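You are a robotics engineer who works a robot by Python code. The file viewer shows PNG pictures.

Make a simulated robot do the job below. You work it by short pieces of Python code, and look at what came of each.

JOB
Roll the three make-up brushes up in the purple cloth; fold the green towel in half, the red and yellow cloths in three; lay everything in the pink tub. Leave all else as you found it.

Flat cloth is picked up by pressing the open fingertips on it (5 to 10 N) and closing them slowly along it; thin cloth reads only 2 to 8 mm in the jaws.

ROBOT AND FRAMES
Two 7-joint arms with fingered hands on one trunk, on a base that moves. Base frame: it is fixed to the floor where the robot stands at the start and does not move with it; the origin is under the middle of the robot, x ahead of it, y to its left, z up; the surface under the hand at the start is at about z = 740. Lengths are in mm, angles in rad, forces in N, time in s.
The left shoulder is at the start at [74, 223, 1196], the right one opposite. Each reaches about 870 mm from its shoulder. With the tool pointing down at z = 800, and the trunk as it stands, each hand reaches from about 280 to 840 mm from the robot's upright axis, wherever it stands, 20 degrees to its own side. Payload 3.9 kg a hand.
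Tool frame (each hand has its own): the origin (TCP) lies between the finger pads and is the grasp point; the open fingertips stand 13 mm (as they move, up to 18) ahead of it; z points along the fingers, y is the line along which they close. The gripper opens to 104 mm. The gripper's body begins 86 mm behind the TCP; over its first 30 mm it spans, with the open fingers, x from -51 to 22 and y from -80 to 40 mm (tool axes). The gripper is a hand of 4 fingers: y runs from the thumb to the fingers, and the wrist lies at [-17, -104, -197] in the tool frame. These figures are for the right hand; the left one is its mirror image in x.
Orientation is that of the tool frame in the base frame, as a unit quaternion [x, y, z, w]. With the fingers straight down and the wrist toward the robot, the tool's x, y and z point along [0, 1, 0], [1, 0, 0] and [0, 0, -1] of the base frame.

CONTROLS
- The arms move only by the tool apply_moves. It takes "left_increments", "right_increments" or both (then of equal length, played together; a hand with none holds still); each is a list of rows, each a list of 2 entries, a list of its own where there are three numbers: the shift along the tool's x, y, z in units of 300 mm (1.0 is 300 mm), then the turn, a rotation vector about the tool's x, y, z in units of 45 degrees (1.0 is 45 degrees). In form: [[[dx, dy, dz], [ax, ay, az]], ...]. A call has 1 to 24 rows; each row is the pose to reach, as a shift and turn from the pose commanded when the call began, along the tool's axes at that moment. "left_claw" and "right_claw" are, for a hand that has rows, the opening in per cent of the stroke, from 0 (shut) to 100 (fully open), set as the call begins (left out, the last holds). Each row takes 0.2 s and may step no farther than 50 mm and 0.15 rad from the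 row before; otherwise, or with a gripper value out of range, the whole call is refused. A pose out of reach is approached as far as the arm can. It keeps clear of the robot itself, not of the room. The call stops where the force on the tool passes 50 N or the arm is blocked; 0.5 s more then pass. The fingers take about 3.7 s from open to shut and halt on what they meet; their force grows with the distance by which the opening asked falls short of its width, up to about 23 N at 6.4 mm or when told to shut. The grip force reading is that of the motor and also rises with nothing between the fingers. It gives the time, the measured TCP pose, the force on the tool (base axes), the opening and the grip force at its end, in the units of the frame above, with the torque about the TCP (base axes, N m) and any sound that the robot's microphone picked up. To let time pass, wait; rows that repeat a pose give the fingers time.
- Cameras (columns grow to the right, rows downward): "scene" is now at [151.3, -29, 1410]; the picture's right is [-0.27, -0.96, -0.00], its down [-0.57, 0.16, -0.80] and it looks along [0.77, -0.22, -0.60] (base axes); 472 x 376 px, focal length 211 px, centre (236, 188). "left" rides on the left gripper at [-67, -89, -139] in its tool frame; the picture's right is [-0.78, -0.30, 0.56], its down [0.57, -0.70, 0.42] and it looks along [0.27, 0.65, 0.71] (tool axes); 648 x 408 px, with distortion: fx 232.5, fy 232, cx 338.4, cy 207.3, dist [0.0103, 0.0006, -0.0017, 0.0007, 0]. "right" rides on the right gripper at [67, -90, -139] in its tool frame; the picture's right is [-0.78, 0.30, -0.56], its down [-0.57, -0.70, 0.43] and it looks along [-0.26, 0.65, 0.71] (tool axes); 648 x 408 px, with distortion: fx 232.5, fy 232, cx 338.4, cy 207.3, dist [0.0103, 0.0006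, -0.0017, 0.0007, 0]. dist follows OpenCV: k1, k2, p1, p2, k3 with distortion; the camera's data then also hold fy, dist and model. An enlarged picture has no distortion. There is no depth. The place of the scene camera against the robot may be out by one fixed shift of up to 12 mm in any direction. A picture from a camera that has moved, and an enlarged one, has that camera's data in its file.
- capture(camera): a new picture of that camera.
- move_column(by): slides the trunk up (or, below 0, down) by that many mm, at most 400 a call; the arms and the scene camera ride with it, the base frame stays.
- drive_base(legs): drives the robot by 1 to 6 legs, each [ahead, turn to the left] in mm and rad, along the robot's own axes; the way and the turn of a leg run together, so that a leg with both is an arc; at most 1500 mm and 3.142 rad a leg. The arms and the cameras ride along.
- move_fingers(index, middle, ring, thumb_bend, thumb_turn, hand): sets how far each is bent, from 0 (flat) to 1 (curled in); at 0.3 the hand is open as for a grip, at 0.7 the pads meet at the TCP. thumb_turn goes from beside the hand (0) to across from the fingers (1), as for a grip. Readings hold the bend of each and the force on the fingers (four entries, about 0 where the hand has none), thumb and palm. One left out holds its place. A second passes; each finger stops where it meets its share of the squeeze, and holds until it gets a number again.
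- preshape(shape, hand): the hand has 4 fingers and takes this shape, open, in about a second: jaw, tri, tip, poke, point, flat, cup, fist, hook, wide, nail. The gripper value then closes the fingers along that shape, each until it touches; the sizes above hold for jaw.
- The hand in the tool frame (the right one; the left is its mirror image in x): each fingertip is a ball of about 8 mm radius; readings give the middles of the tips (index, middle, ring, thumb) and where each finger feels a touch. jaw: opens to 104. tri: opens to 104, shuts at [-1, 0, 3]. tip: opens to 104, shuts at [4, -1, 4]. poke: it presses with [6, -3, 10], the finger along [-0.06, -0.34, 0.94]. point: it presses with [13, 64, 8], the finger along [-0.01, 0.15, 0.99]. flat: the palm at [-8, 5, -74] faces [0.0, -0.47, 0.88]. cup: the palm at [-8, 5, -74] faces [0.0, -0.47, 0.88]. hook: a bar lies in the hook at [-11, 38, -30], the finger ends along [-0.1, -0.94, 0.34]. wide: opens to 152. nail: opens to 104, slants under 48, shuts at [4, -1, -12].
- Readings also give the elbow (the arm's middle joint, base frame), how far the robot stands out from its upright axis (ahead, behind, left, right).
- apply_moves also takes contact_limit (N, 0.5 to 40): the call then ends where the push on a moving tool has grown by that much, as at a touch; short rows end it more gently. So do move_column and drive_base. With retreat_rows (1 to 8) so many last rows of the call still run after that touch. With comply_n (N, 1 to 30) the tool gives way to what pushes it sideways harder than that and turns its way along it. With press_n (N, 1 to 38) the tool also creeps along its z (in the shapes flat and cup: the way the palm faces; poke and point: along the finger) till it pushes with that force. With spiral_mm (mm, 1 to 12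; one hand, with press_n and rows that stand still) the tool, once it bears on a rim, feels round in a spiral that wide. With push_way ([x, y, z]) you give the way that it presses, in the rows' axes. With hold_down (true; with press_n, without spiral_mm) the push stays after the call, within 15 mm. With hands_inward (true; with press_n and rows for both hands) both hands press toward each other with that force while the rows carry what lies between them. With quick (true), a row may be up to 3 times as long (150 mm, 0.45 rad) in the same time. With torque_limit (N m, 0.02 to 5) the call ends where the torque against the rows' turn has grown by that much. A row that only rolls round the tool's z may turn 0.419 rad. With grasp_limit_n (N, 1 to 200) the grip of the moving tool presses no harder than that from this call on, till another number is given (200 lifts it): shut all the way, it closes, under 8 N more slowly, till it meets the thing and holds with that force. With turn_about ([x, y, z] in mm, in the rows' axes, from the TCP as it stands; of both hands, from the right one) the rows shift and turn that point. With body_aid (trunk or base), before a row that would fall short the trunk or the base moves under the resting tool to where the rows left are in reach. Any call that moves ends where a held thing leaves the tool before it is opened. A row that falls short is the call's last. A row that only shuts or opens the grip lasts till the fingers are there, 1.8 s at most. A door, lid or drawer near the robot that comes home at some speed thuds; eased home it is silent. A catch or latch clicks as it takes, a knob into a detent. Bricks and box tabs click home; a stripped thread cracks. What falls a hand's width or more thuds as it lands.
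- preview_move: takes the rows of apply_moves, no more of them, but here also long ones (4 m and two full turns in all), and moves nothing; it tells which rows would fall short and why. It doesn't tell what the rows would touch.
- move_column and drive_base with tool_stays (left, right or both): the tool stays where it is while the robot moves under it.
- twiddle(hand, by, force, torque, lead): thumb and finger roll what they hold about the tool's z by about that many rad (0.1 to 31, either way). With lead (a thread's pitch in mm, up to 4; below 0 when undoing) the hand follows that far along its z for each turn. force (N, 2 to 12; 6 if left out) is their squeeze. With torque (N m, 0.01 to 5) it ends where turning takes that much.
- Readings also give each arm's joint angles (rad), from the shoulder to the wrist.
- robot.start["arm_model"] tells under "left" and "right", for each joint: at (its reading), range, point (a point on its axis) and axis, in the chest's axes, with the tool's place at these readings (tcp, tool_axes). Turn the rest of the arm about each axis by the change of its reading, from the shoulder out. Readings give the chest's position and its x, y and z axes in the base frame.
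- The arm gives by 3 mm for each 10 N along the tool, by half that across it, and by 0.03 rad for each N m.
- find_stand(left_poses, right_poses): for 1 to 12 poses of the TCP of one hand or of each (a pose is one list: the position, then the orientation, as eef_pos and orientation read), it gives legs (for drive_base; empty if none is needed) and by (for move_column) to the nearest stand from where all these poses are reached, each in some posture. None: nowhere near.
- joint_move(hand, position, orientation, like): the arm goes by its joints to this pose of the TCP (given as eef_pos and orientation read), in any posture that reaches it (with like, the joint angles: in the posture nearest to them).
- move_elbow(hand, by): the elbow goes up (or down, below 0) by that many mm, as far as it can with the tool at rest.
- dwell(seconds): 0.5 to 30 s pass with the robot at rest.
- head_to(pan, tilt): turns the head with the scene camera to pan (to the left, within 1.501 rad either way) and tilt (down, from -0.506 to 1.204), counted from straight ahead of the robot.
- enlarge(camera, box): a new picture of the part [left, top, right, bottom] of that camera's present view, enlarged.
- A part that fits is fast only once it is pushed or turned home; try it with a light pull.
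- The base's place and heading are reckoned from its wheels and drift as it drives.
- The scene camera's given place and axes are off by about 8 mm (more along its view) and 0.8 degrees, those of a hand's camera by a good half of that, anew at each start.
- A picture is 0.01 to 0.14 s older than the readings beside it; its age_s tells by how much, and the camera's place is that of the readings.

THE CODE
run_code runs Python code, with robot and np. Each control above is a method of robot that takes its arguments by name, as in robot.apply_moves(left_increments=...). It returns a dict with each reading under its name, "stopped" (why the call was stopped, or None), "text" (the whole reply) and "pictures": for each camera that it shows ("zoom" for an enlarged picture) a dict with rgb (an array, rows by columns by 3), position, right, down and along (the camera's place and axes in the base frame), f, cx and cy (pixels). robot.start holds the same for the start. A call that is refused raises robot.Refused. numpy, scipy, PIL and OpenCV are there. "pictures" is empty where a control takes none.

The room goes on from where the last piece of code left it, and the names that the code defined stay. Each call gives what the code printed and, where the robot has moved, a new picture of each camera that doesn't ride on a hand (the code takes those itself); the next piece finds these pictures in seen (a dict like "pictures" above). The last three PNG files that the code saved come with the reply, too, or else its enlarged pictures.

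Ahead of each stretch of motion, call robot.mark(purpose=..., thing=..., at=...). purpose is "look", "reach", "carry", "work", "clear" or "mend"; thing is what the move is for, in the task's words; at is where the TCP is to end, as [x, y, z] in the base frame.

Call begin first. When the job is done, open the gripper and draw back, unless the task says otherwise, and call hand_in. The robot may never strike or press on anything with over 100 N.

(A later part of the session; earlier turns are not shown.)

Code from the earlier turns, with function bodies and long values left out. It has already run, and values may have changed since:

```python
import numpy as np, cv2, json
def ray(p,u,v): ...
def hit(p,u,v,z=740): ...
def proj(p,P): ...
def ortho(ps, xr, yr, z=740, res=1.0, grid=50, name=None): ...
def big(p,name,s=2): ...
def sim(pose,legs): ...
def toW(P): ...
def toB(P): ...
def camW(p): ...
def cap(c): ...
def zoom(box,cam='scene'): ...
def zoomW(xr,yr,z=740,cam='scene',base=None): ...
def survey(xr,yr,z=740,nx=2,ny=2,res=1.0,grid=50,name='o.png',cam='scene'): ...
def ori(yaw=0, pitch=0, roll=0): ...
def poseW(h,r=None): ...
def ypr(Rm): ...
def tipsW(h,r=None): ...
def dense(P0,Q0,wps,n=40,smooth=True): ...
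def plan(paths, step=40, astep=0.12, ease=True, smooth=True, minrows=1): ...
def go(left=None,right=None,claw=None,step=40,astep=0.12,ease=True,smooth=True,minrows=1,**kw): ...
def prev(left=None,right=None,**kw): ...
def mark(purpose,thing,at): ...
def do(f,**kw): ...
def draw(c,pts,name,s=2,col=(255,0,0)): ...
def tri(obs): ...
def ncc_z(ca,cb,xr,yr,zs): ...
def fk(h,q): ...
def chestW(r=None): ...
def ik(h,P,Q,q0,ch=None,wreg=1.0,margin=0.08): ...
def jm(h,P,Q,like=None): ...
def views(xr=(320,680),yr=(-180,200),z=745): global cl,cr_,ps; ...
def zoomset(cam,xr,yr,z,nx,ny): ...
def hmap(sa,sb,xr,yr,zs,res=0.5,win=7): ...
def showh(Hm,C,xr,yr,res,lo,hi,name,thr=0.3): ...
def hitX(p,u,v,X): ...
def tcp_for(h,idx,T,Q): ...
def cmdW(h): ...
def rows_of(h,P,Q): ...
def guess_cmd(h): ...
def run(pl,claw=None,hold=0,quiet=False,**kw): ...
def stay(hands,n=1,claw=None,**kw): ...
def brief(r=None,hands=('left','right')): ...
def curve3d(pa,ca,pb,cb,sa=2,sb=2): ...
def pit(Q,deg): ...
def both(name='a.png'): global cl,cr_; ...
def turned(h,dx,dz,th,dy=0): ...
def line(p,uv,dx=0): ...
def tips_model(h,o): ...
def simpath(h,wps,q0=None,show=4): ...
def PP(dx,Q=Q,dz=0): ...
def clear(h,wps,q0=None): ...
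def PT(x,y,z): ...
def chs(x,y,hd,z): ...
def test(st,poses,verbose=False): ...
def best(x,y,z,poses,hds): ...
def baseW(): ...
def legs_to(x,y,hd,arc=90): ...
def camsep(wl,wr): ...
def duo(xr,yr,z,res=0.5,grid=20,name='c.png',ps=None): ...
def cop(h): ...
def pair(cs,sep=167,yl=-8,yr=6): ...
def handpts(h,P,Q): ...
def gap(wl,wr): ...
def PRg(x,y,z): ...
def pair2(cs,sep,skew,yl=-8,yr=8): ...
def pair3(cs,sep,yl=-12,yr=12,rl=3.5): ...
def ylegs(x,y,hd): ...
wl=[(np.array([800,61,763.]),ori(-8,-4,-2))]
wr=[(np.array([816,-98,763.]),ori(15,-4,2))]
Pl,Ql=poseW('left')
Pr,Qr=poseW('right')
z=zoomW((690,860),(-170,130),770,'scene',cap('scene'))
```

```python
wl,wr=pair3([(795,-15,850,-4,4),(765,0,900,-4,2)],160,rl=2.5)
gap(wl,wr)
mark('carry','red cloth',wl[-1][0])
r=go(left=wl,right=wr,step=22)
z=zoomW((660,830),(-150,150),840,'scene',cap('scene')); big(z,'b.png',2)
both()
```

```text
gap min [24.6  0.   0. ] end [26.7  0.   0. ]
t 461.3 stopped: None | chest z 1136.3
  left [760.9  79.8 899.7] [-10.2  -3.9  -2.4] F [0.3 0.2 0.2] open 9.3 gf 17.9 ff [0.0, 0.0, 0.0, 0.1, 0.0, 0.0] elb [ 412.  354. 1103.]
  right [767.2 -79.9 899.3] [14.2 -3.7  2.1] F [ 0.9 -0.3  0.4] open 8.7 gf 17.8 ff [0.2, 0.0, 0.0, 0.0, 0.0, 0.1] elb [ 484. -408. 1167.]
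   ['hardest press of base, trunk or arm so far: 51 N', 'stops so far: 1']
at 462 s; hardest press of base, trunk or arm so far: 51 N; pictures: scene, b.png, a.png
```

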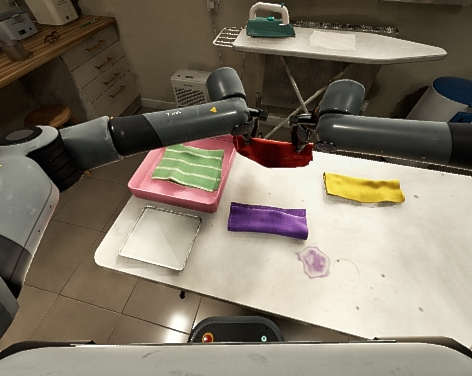

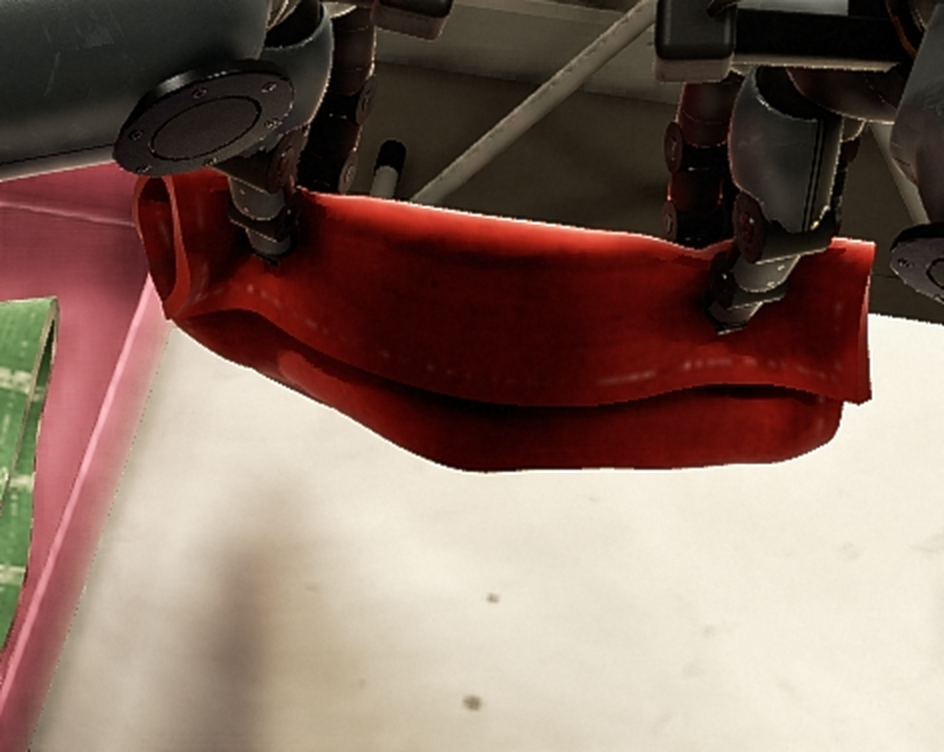

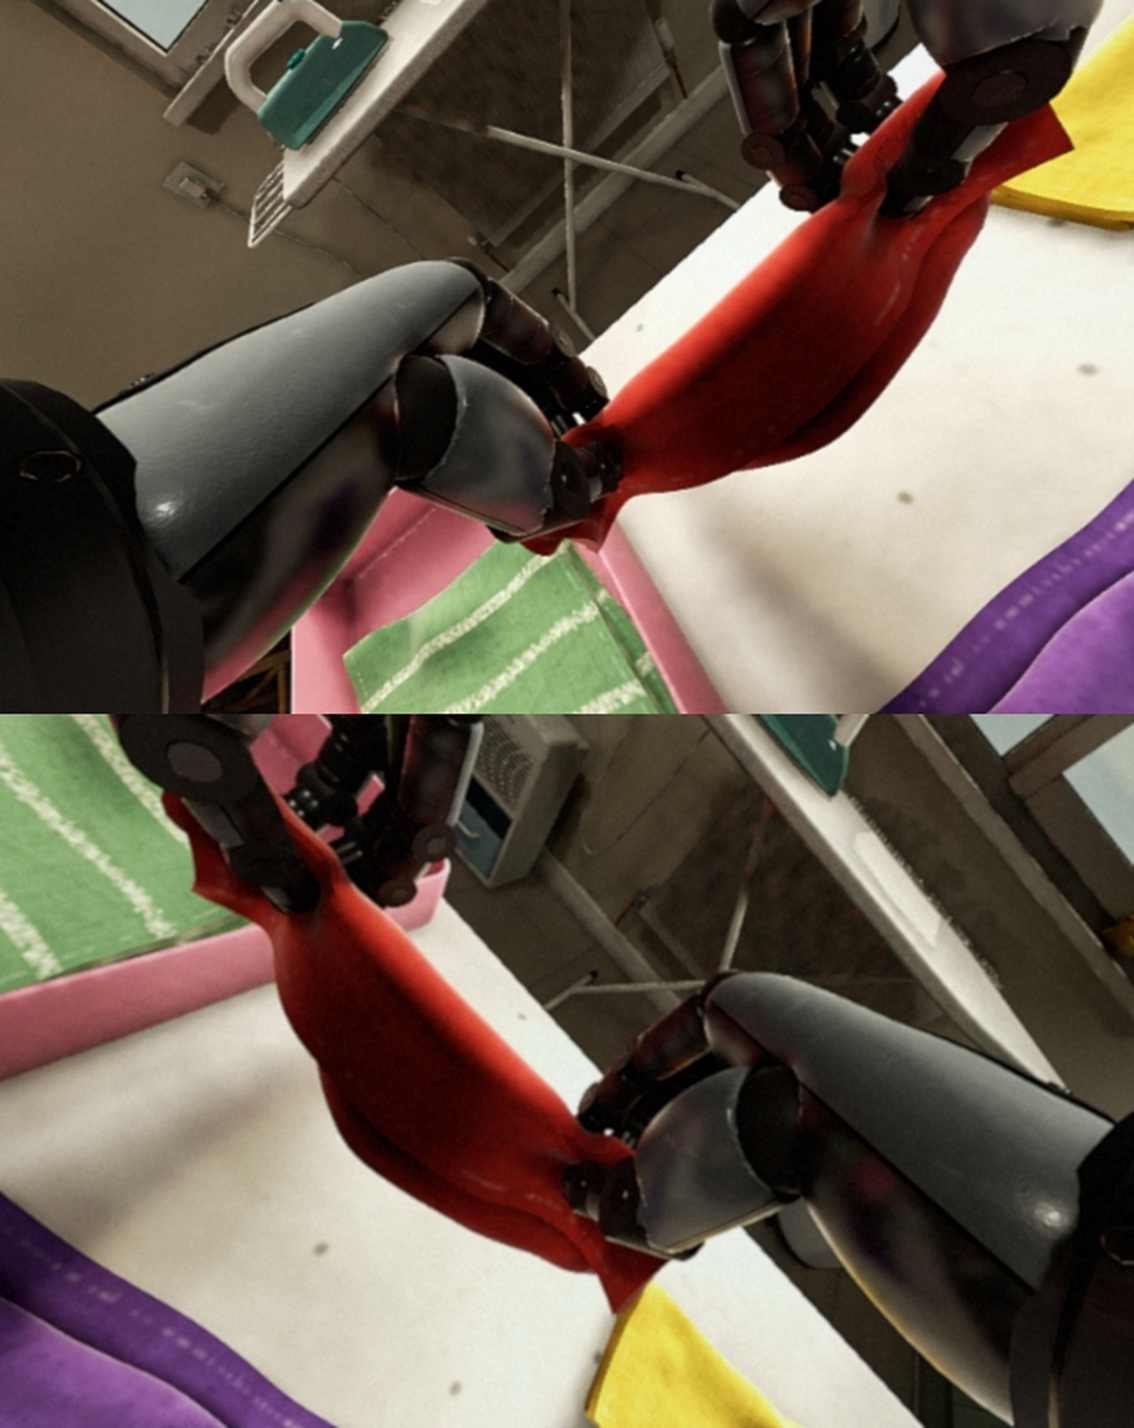

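```python
wl,wr=pair3([(700,140,902,-9,1),(632,265,895,-15,0),(615,291,868,-18,0)],160,rl=2.5)
gap(wl,wr); prev(left=wl,right=wr); clear('left',wl); clear('right',wr)
```

```text
gap min [12.4  0.   0. ] end [12.4  0.   0. ]
every row is in reach
left fingertips at the last pose, as now bent (base frame): [[1492.0, -421.0, 860.0], [1510.0, -429.0, 859.0], [1530.0, -430.0, 864.0], [1505.0, -406.0, 869.0]]
right fingertips at the last pose, as now bent (base frame): [[1355.0, -405.0, 862.0], [1336.0, -406.0, 862.0], [1316.0, -404.0, 865.0], [1346.0, -386.0, 872.0]]
left lowest wrist [ 583.  405. 1086.] last wrist [ 583.  405. 1086.] max err 0.0 q [ 1.01  1.38 -1.14  1.89  1.47 -1.05  0.33] elb [ 245.  487. 1147.]
right lowest wrist [ 583.  177. 1086.] last wrist [ 583.  177. 1086.] max err 0.0 q [ 1.45  0.43 -1.44  1.65  1.14 -1.35  1.59] elb [ 550. -171. 1127.]
at 462 s; hardest press of base, trunk or arm so far: 51 N; pictures: scene
```

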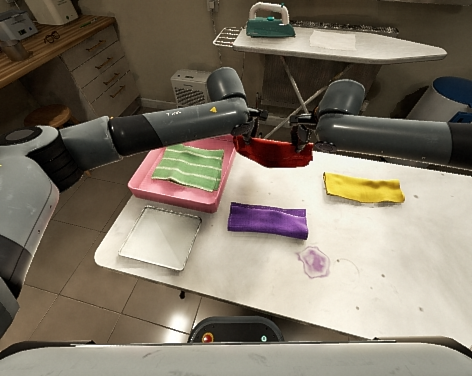

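```python
wl,wr=pair3([(700,140,902,-8,1),(632,265,895,-13,0),(615,291,868,-15,0)],160,rl=3.5)
gap(wl,wr)
mark('carry','red cloth',wl[-1][0])
r=go(left=wl,right=wr,step=28)
z=zoomW((540,800),(130,450),780,'scene',cap('scene')); big(z,'b.png',2)
duo((520,800),(120,460),745,res=0.5)
both()
```

```text
gap min [21.2  0.   0. ] end [21.2  0.   0. ]
t 465.2 stopped: None | chest z 1135.6
  left [614.8 371.  867.4] [-12.  -14.8  -3.6] F [-0.2 -2.   0.1] open 7.9 gf 18.5 ff [0.0, 0.0, 0.0, 0.0, 0.0, 0.1] elb [ 233.  490. 1147.]
  right [615.8 212.3 869.2] [ 11.9 -14.9   3.6] F [1.2 2.5 0.8] open 8.6 gf 18.0 ff [0.1, 0.0, 0.0, 0.0, 0.1, 0.0] elb [ 550. -177. 1124.]
   ['hardest press of base, trunk or arm so far: 51 N', 'stops so far: 1']
at 466 s; hardest press of base, trunk or arm so far: 51 N; pictures: scene, b.png, c.png, a.png
```

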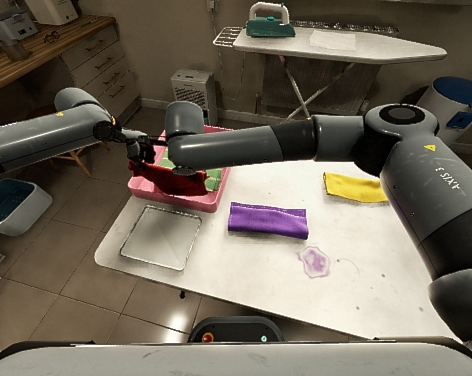

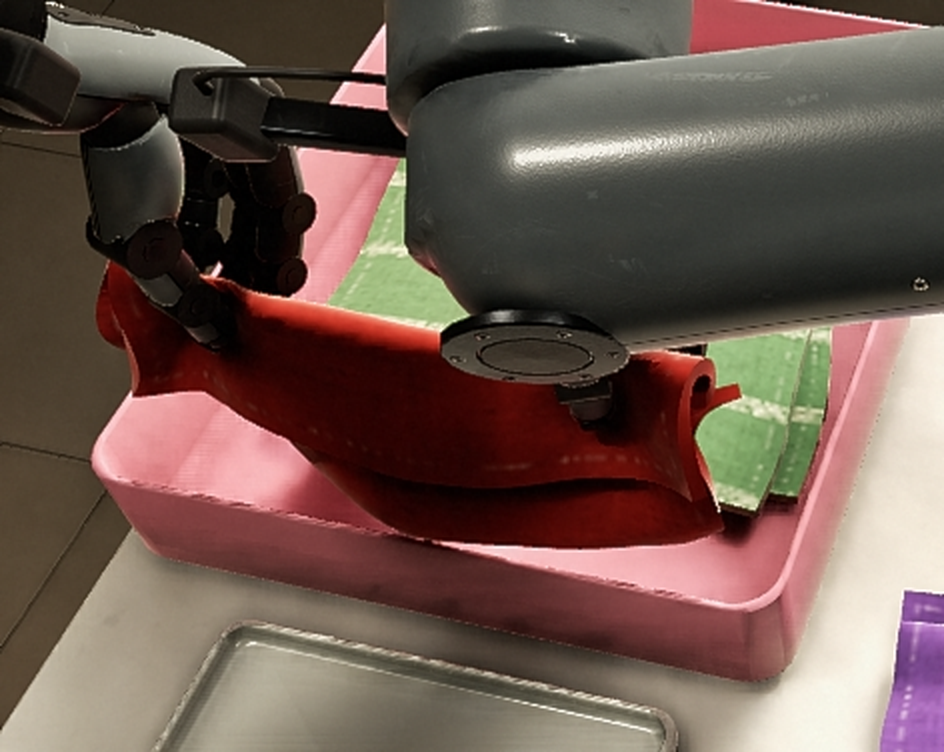

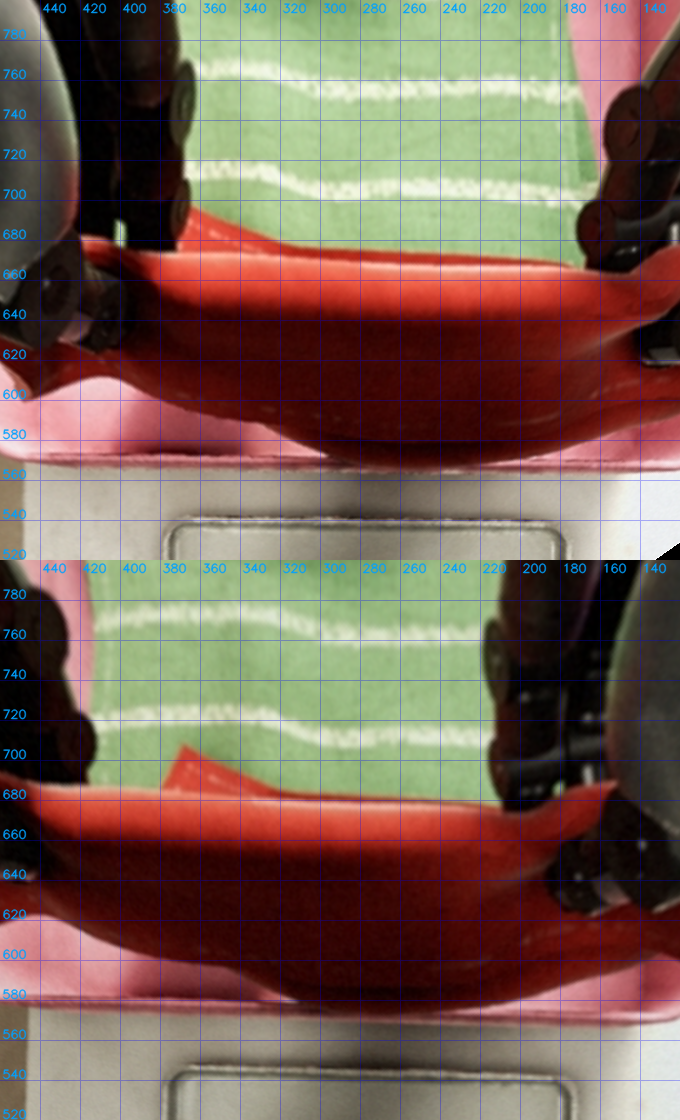

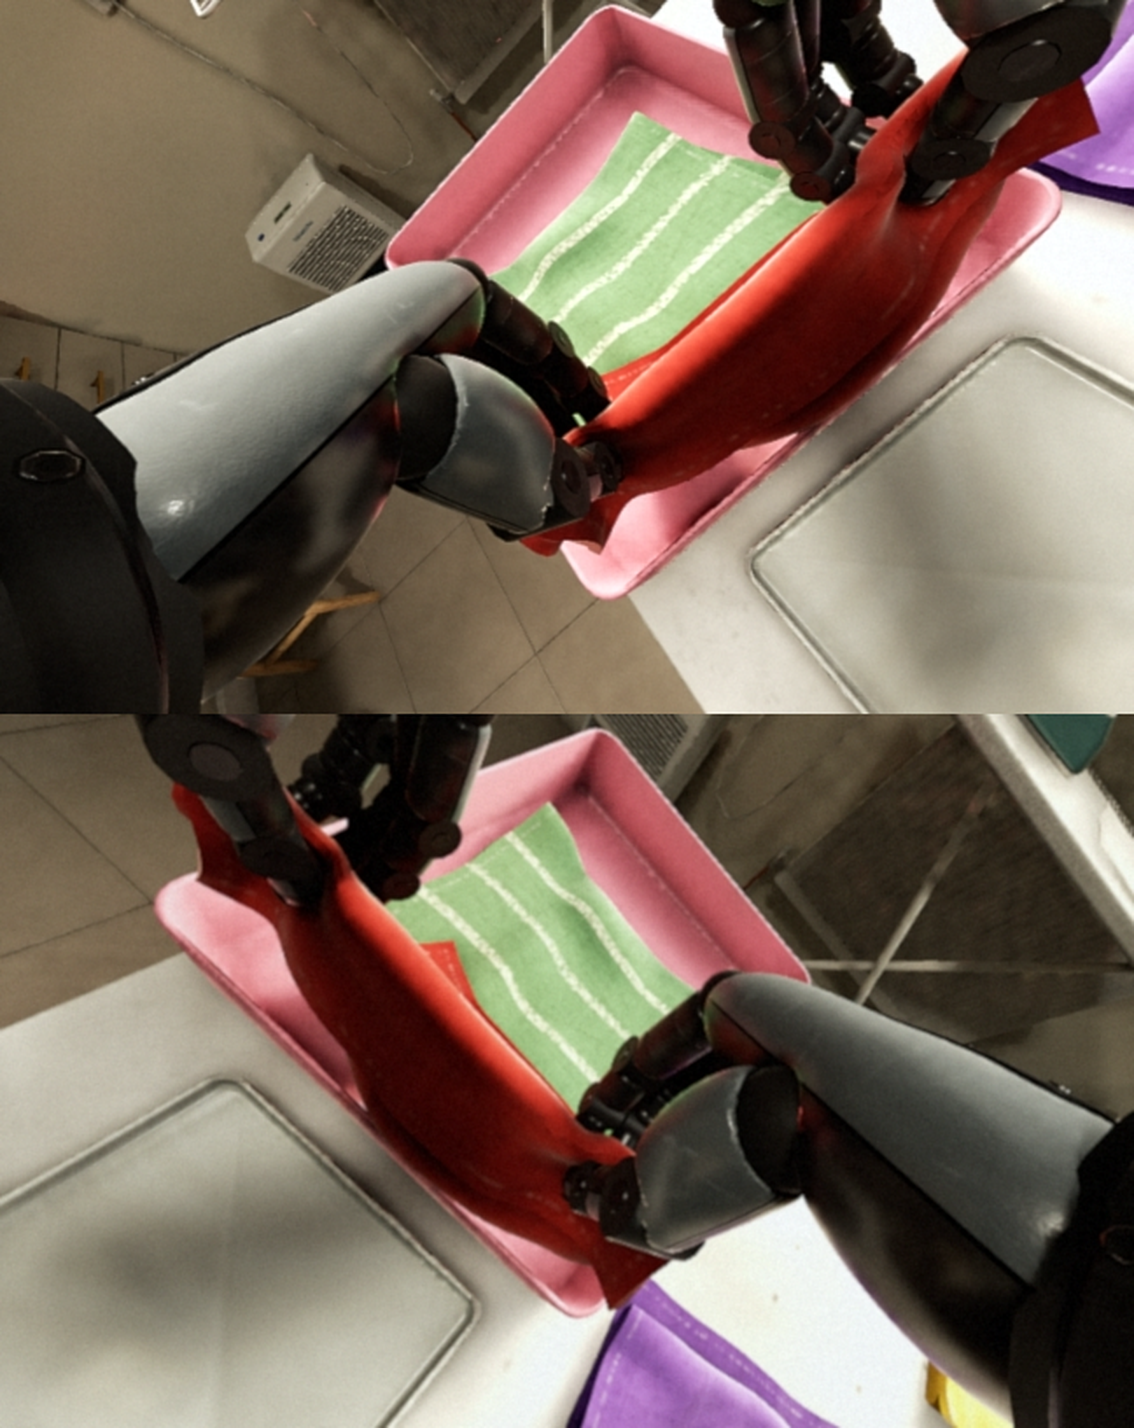

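```python
zl=zoom([310,170,430,260],'left'); zr=zoom([200,100,320,200],'right')
big(zl,'a.png',1.6); big(zr,'b.png',1.6)
print(zl['position'],zr['position'],zl['rgb'].shape)
```

```text
[ 553.34000959  325.31259396 1028.7       ] [ 554.54770368  256.36695251 1030.9       ] (411, 648, 3)
at 466 s; hardest press of base, trunk or arm so far: 51 N; pictures: a.png, b.png
```

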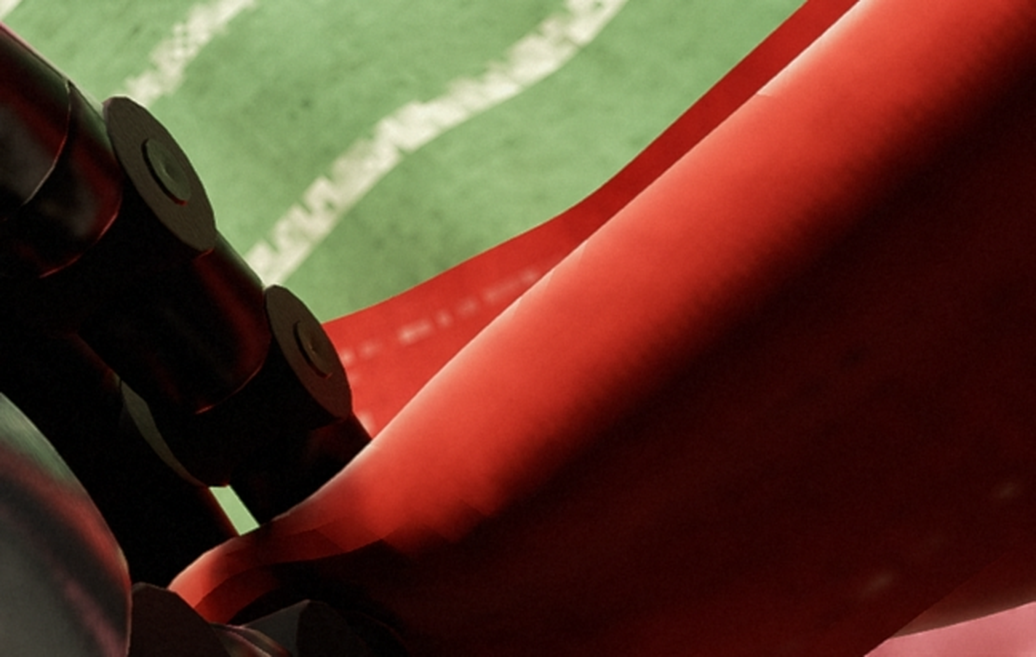

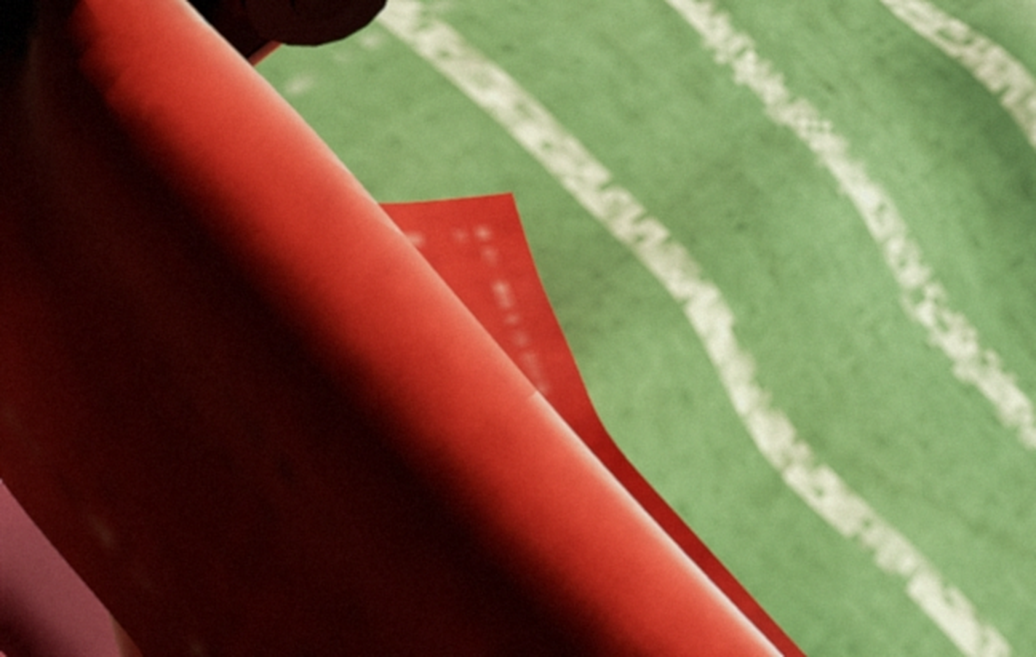

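```python
wl,wr=pair3([(628,300,900,-14,0),(645,335,912,-12,0)],160,rl=3.5)
gap(wl,wr); prev(left=wl,right=wr)
mark('mend','red cloth',wl[-1][0])
r=go(left=wl,right=wr,step=18)
z=zoomW((540,800),(150,500),820,'scene',cap('scene')); big(z,'b.png',2)
duo((520,800),(140,480),755,res=0.5)
both()
```

```text
gap min [22.5  0.   0. ] end [24.2  0.   0. ]
every row is in reach
left fingertips at the last pose, as now bent (base frame): [[1532.0, -456.0, 906.0], [1550.0, -463.0, 904.0], [1570.0, -465.0, 908.0], [1545.0, -441.0, 911.0]]
right fingertips at the last pose, as now bent (base frame): [[1395.0, -441.0, 908.0], [1376.0, -442.0, 906.0], [1356.0, -439.0, 909.0], [1384.0, -422.0, 915.0]]
t 467.2 stopped: None | chest z 1136.9
  left [644.8 414.8 911.8] [-12.1 -12.   -3.8] F [-0.4 -2.1  0.4] open 7.9 gf 17.8 ff [0.0, 0.0, 0.0, 0.0, 0.1, 0.0] elb [ 241.  488. 1155.]
  right [646.4 256.1 913.5] [ 12.  -12.5   3.6] F [1.1 2.  0.9] open 8.6 gf 17.8 ff [0.1, 0.0, 0.0, 0.1, 0.0, 0.0] elb [ 542. -134. 1145.]
   ['hardest press of base, trunk or arm so far: 51 N', 'stops so far: 1']
at 469 s; hardest press of base, trunk or arm so far: 51 N; pictures: scene, b.png, c.png, a.png
```

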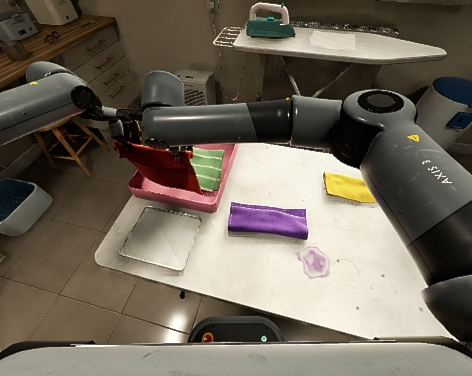

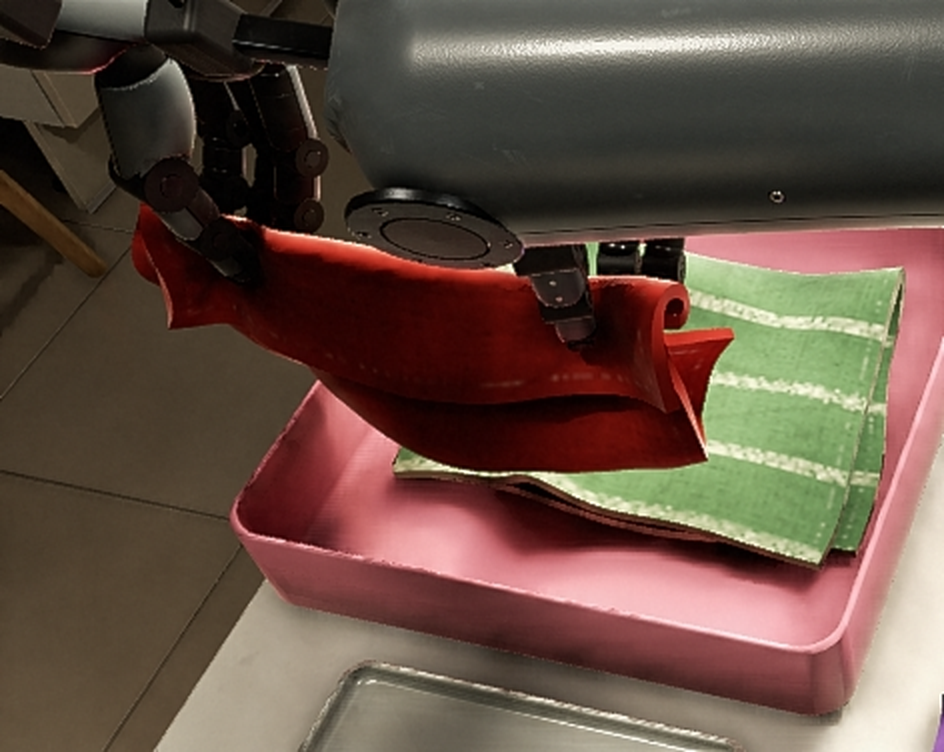

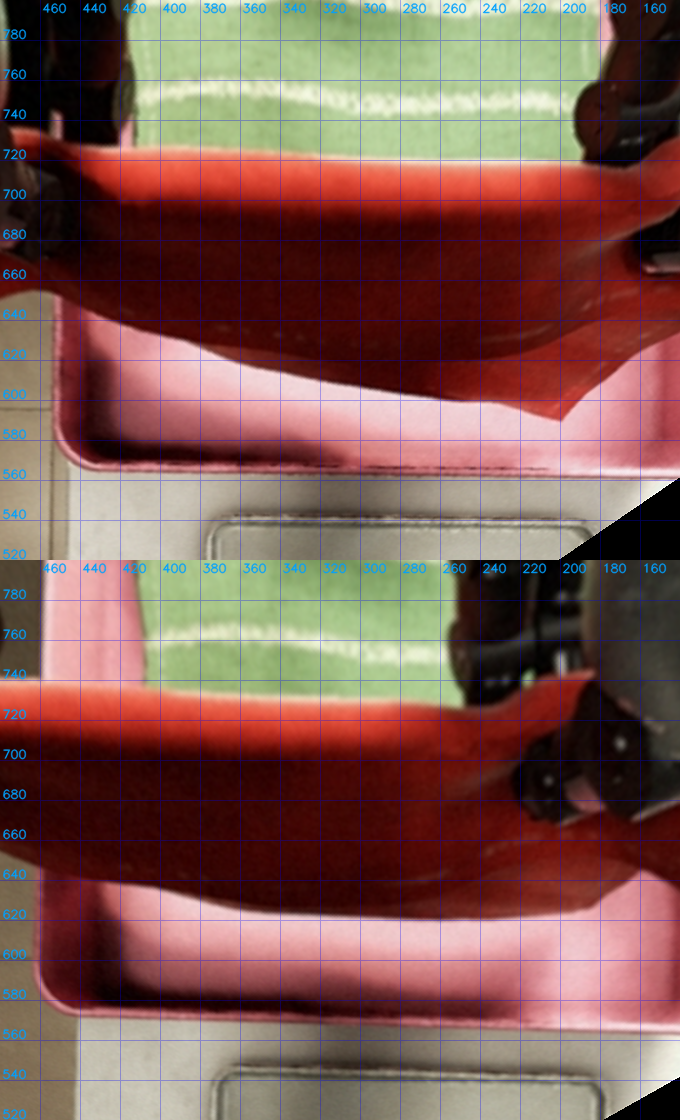

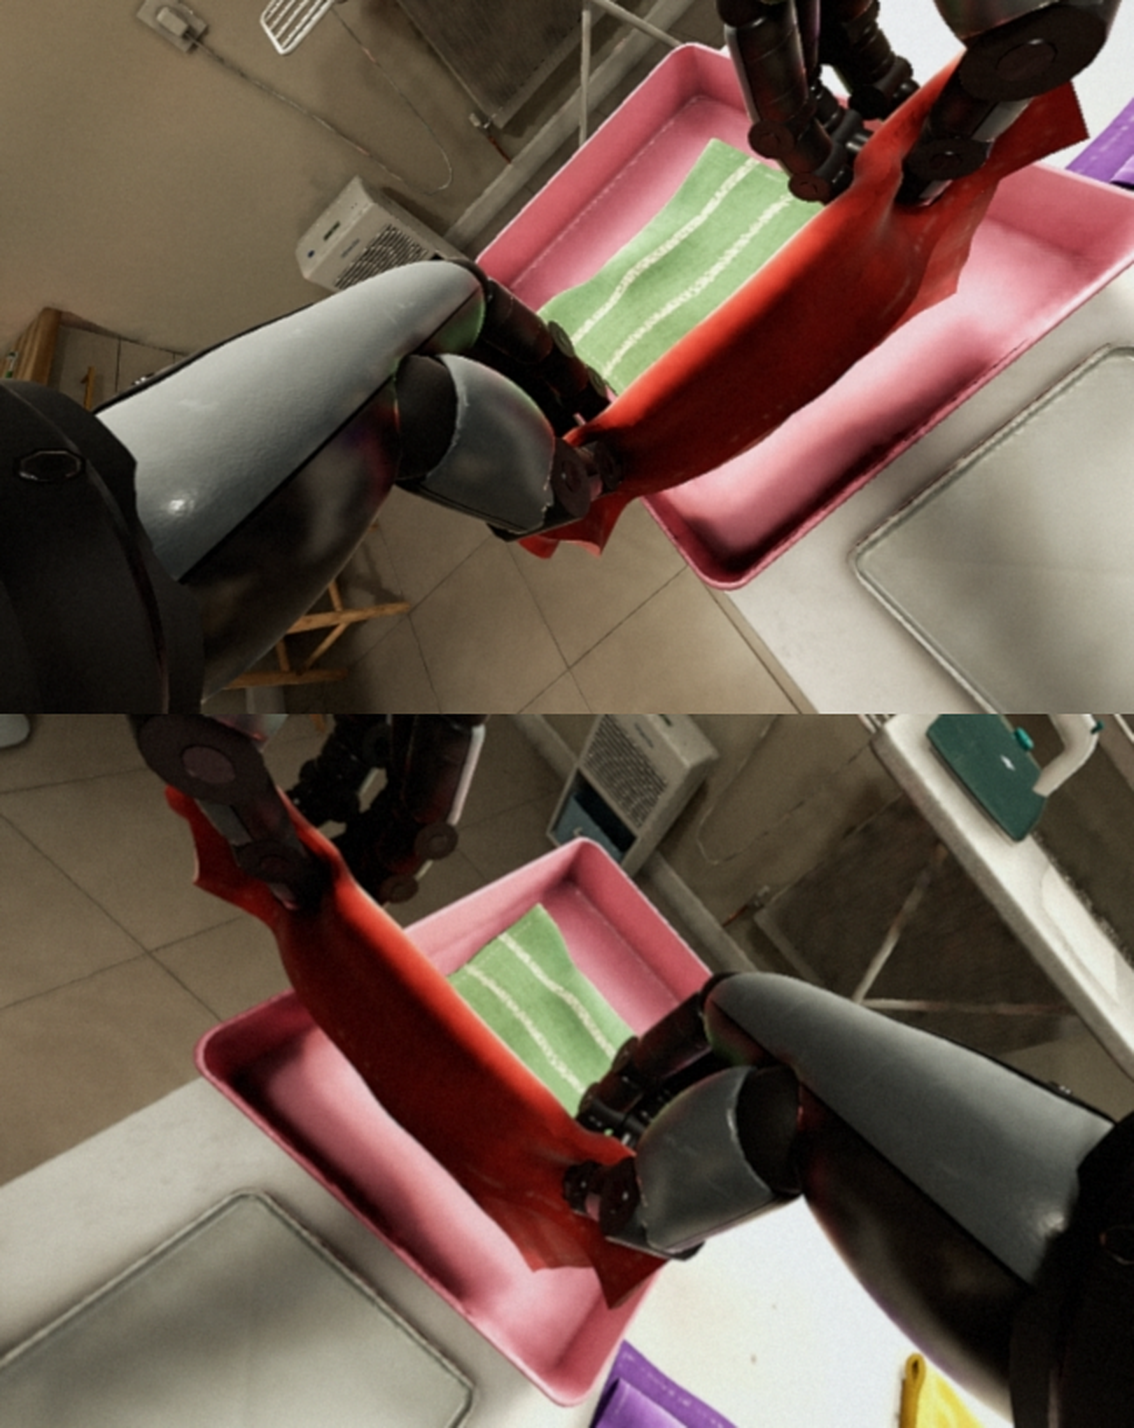

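```python
wl,wr=pair3([(642,336,893,-13,0),(628,331,875,-15,0),(618,323,858,-15,0)],160,rl=3.5)
mark('carry','red cloth',wl[-1][0])
r=go(left=wl,right=wr,step=12)
z=zoomW((540,800),(150,480),800,'scene',cap('scene')); big(z,'b.png',2)
duo((520,800),(140,480),755,res=0.5)
both()
```

```text
t 471.0 stopped: None | chest z 1135.9
  left [618.6 402.7 856.5] [-12.  -14.7  -3.6] F [ 0.3 -1.9  0.2] open 7.8 gf 18.1 ff [0.0, 0.1, 0.1, 0.0, 0.1, 0.0] elb [ 232.  490. 1144.]
  right [618.4 244.4 859. ] [ 11.9 -15.    3.7] F [1.  2.3 0.5] open 8.5 gf 17.9 ff [0.0, 0.0, 0.1, 0.0, 0.1, 0.0] elb [ 543. -144. 1122.]
   ['hardest press of base, trunk or arm so far: 51 N', 'stops so far: 1']
at 471 s; hardest press of base, trunk or arm so far: 51 N; pictures: scene, b.png, c.png, a.png
```

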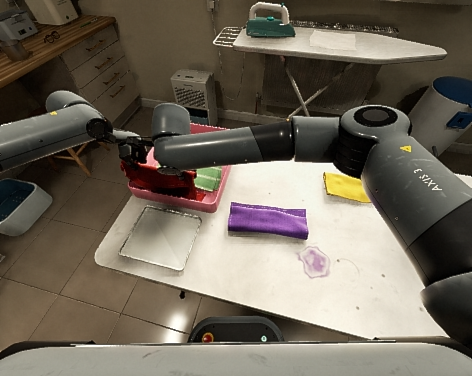

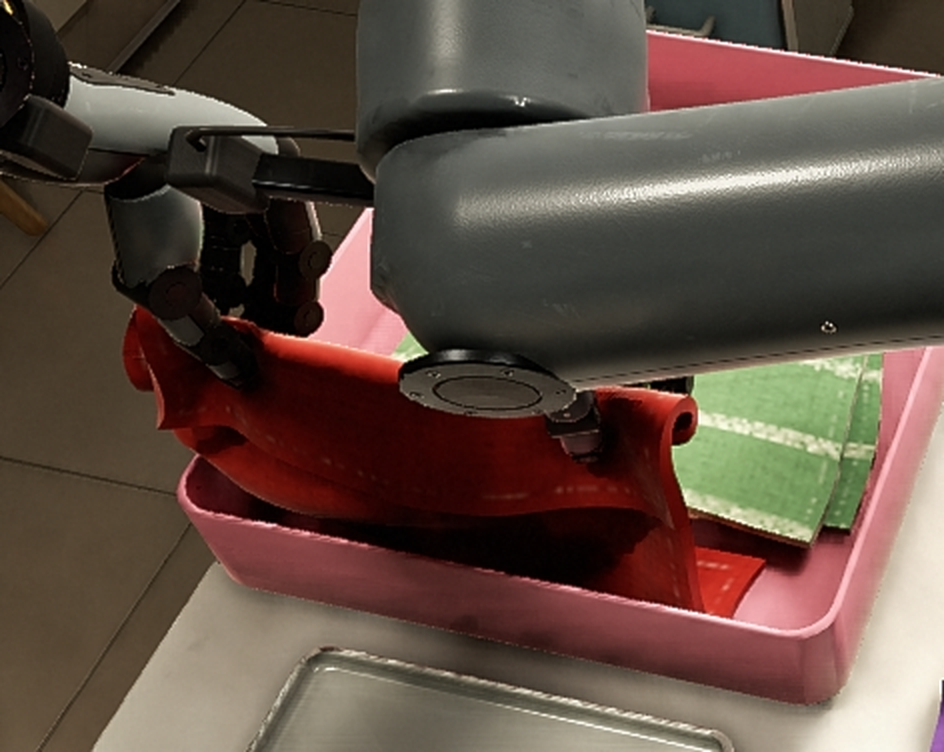

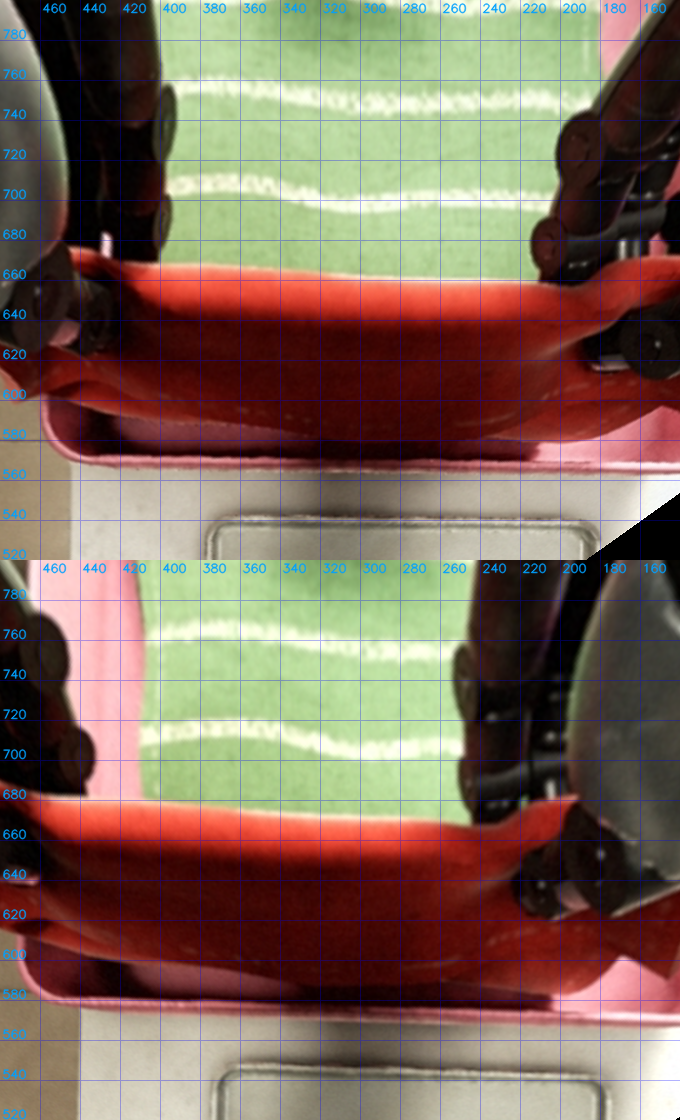

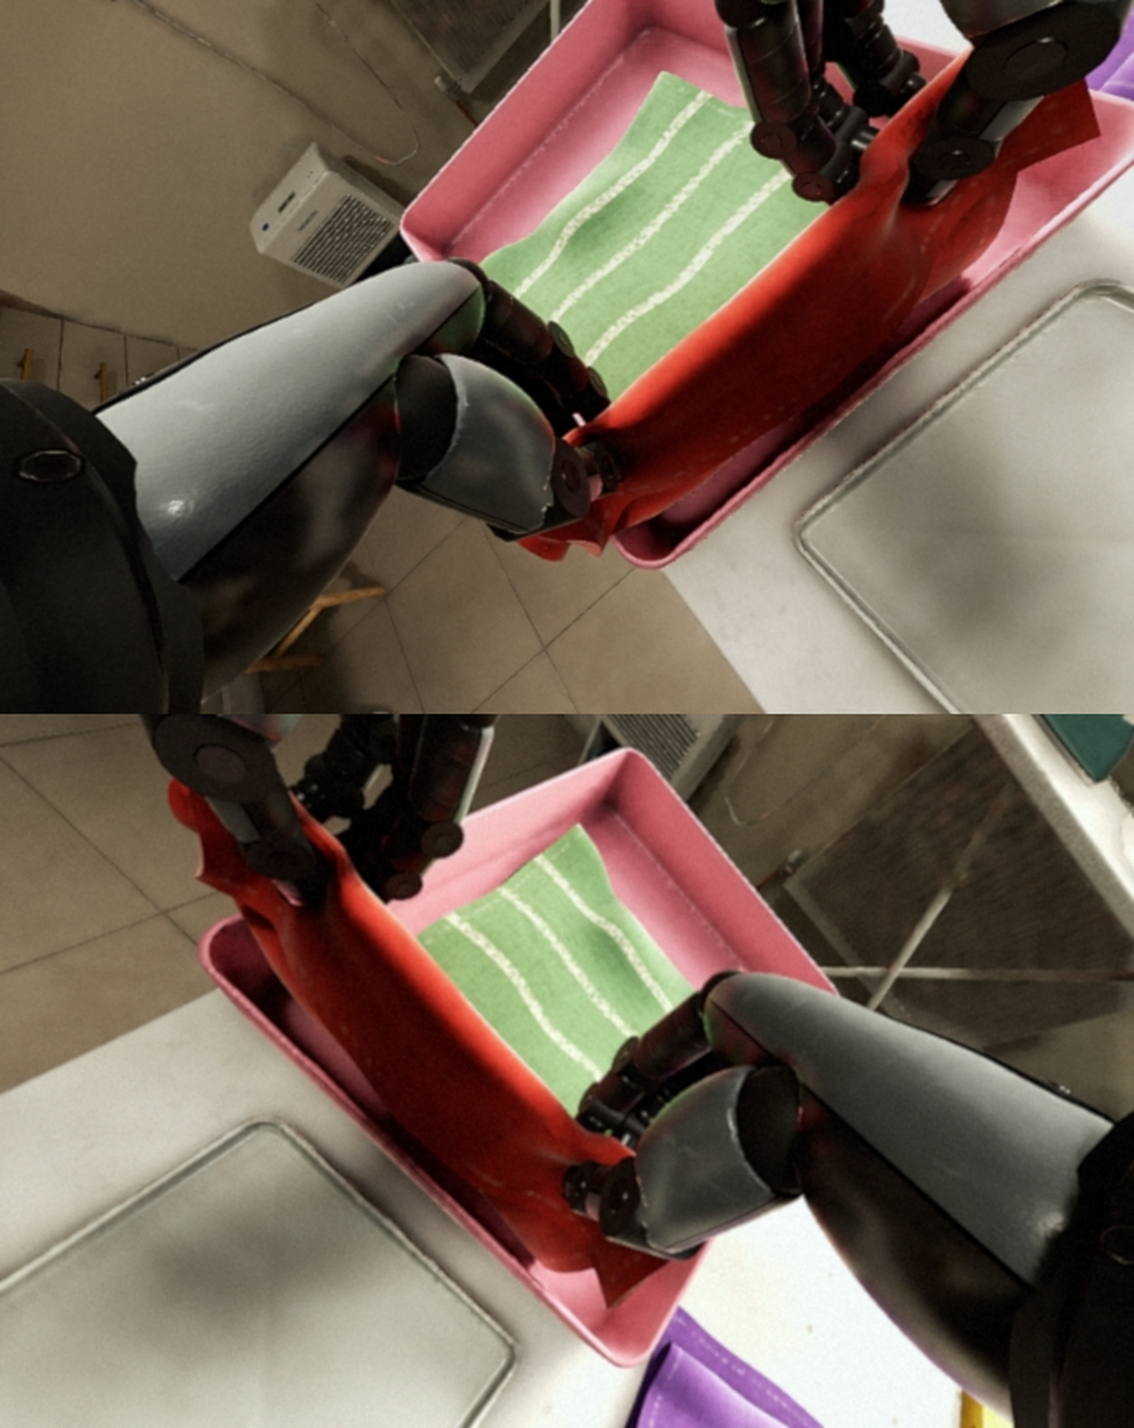

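```python
wl,wr=pair3([(628,316,895,-13,0),(650,297,925,-10,0),(668,291,922,-8,0)],160,rl=3.5)
gap(wl,wr); prev(left=wl,right=wr)
mark('mend','red cloth',wl[-1][0])
r=go(left=wl,right=wr,step=18)
z=zoomW((560,800),(130,460),820,'scene',cap('scene')); big(z,'b.png',2)
duo((520,800),(120,460),755,res=0.5)
both()
```

```text
gap min [21.7  0.   0. ] end [28.1  0.   0. ]
every row is in reach
left fingertips at the last pose, as now bent (base frame): [[1486.0, -474.0, 918.0], [1503.0, -481.0, 916.0], [1523.0, -482.0, 920.0], [1499.0, -458.0, 922.0]]
right fingertips at the last pose, as now bent (base frame): [[1348.0, -458.0, 918.0], [1329.0, -460.0, 917.0], [1310.0, -457.0, 920.0], [1338.0, -439.0, 924.0]]
t 472.9 stopped: None | chest z 1136.3
  left [667.8 371.3 922.4] [-12.   -8.1  -3.3] F [ 0.1 -1.7 -0.1] open 7.7 gf 17.8 ff [0.0, 0.0, 0.0, 0.1, 0.0, 0.1] elb [ 254.  484. 1155.]
  right [668.9 212.3 923. ] [11.8 -8.4  3.8] F [1.  2.1 0.7] open 8.6 gf 18.2 ff [0.0, 0.0, 0.1, 0.1, 0.0, 0.0] elb [ 552. -182. 1149.]
   ['hardest press of base, trunk or arm so far: 51 N', 'stops so far: 1']
at 474 s; hardest press of base, trunk or arm so far: 51 N; pictures: scene, b.png, c.png, a.png
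```

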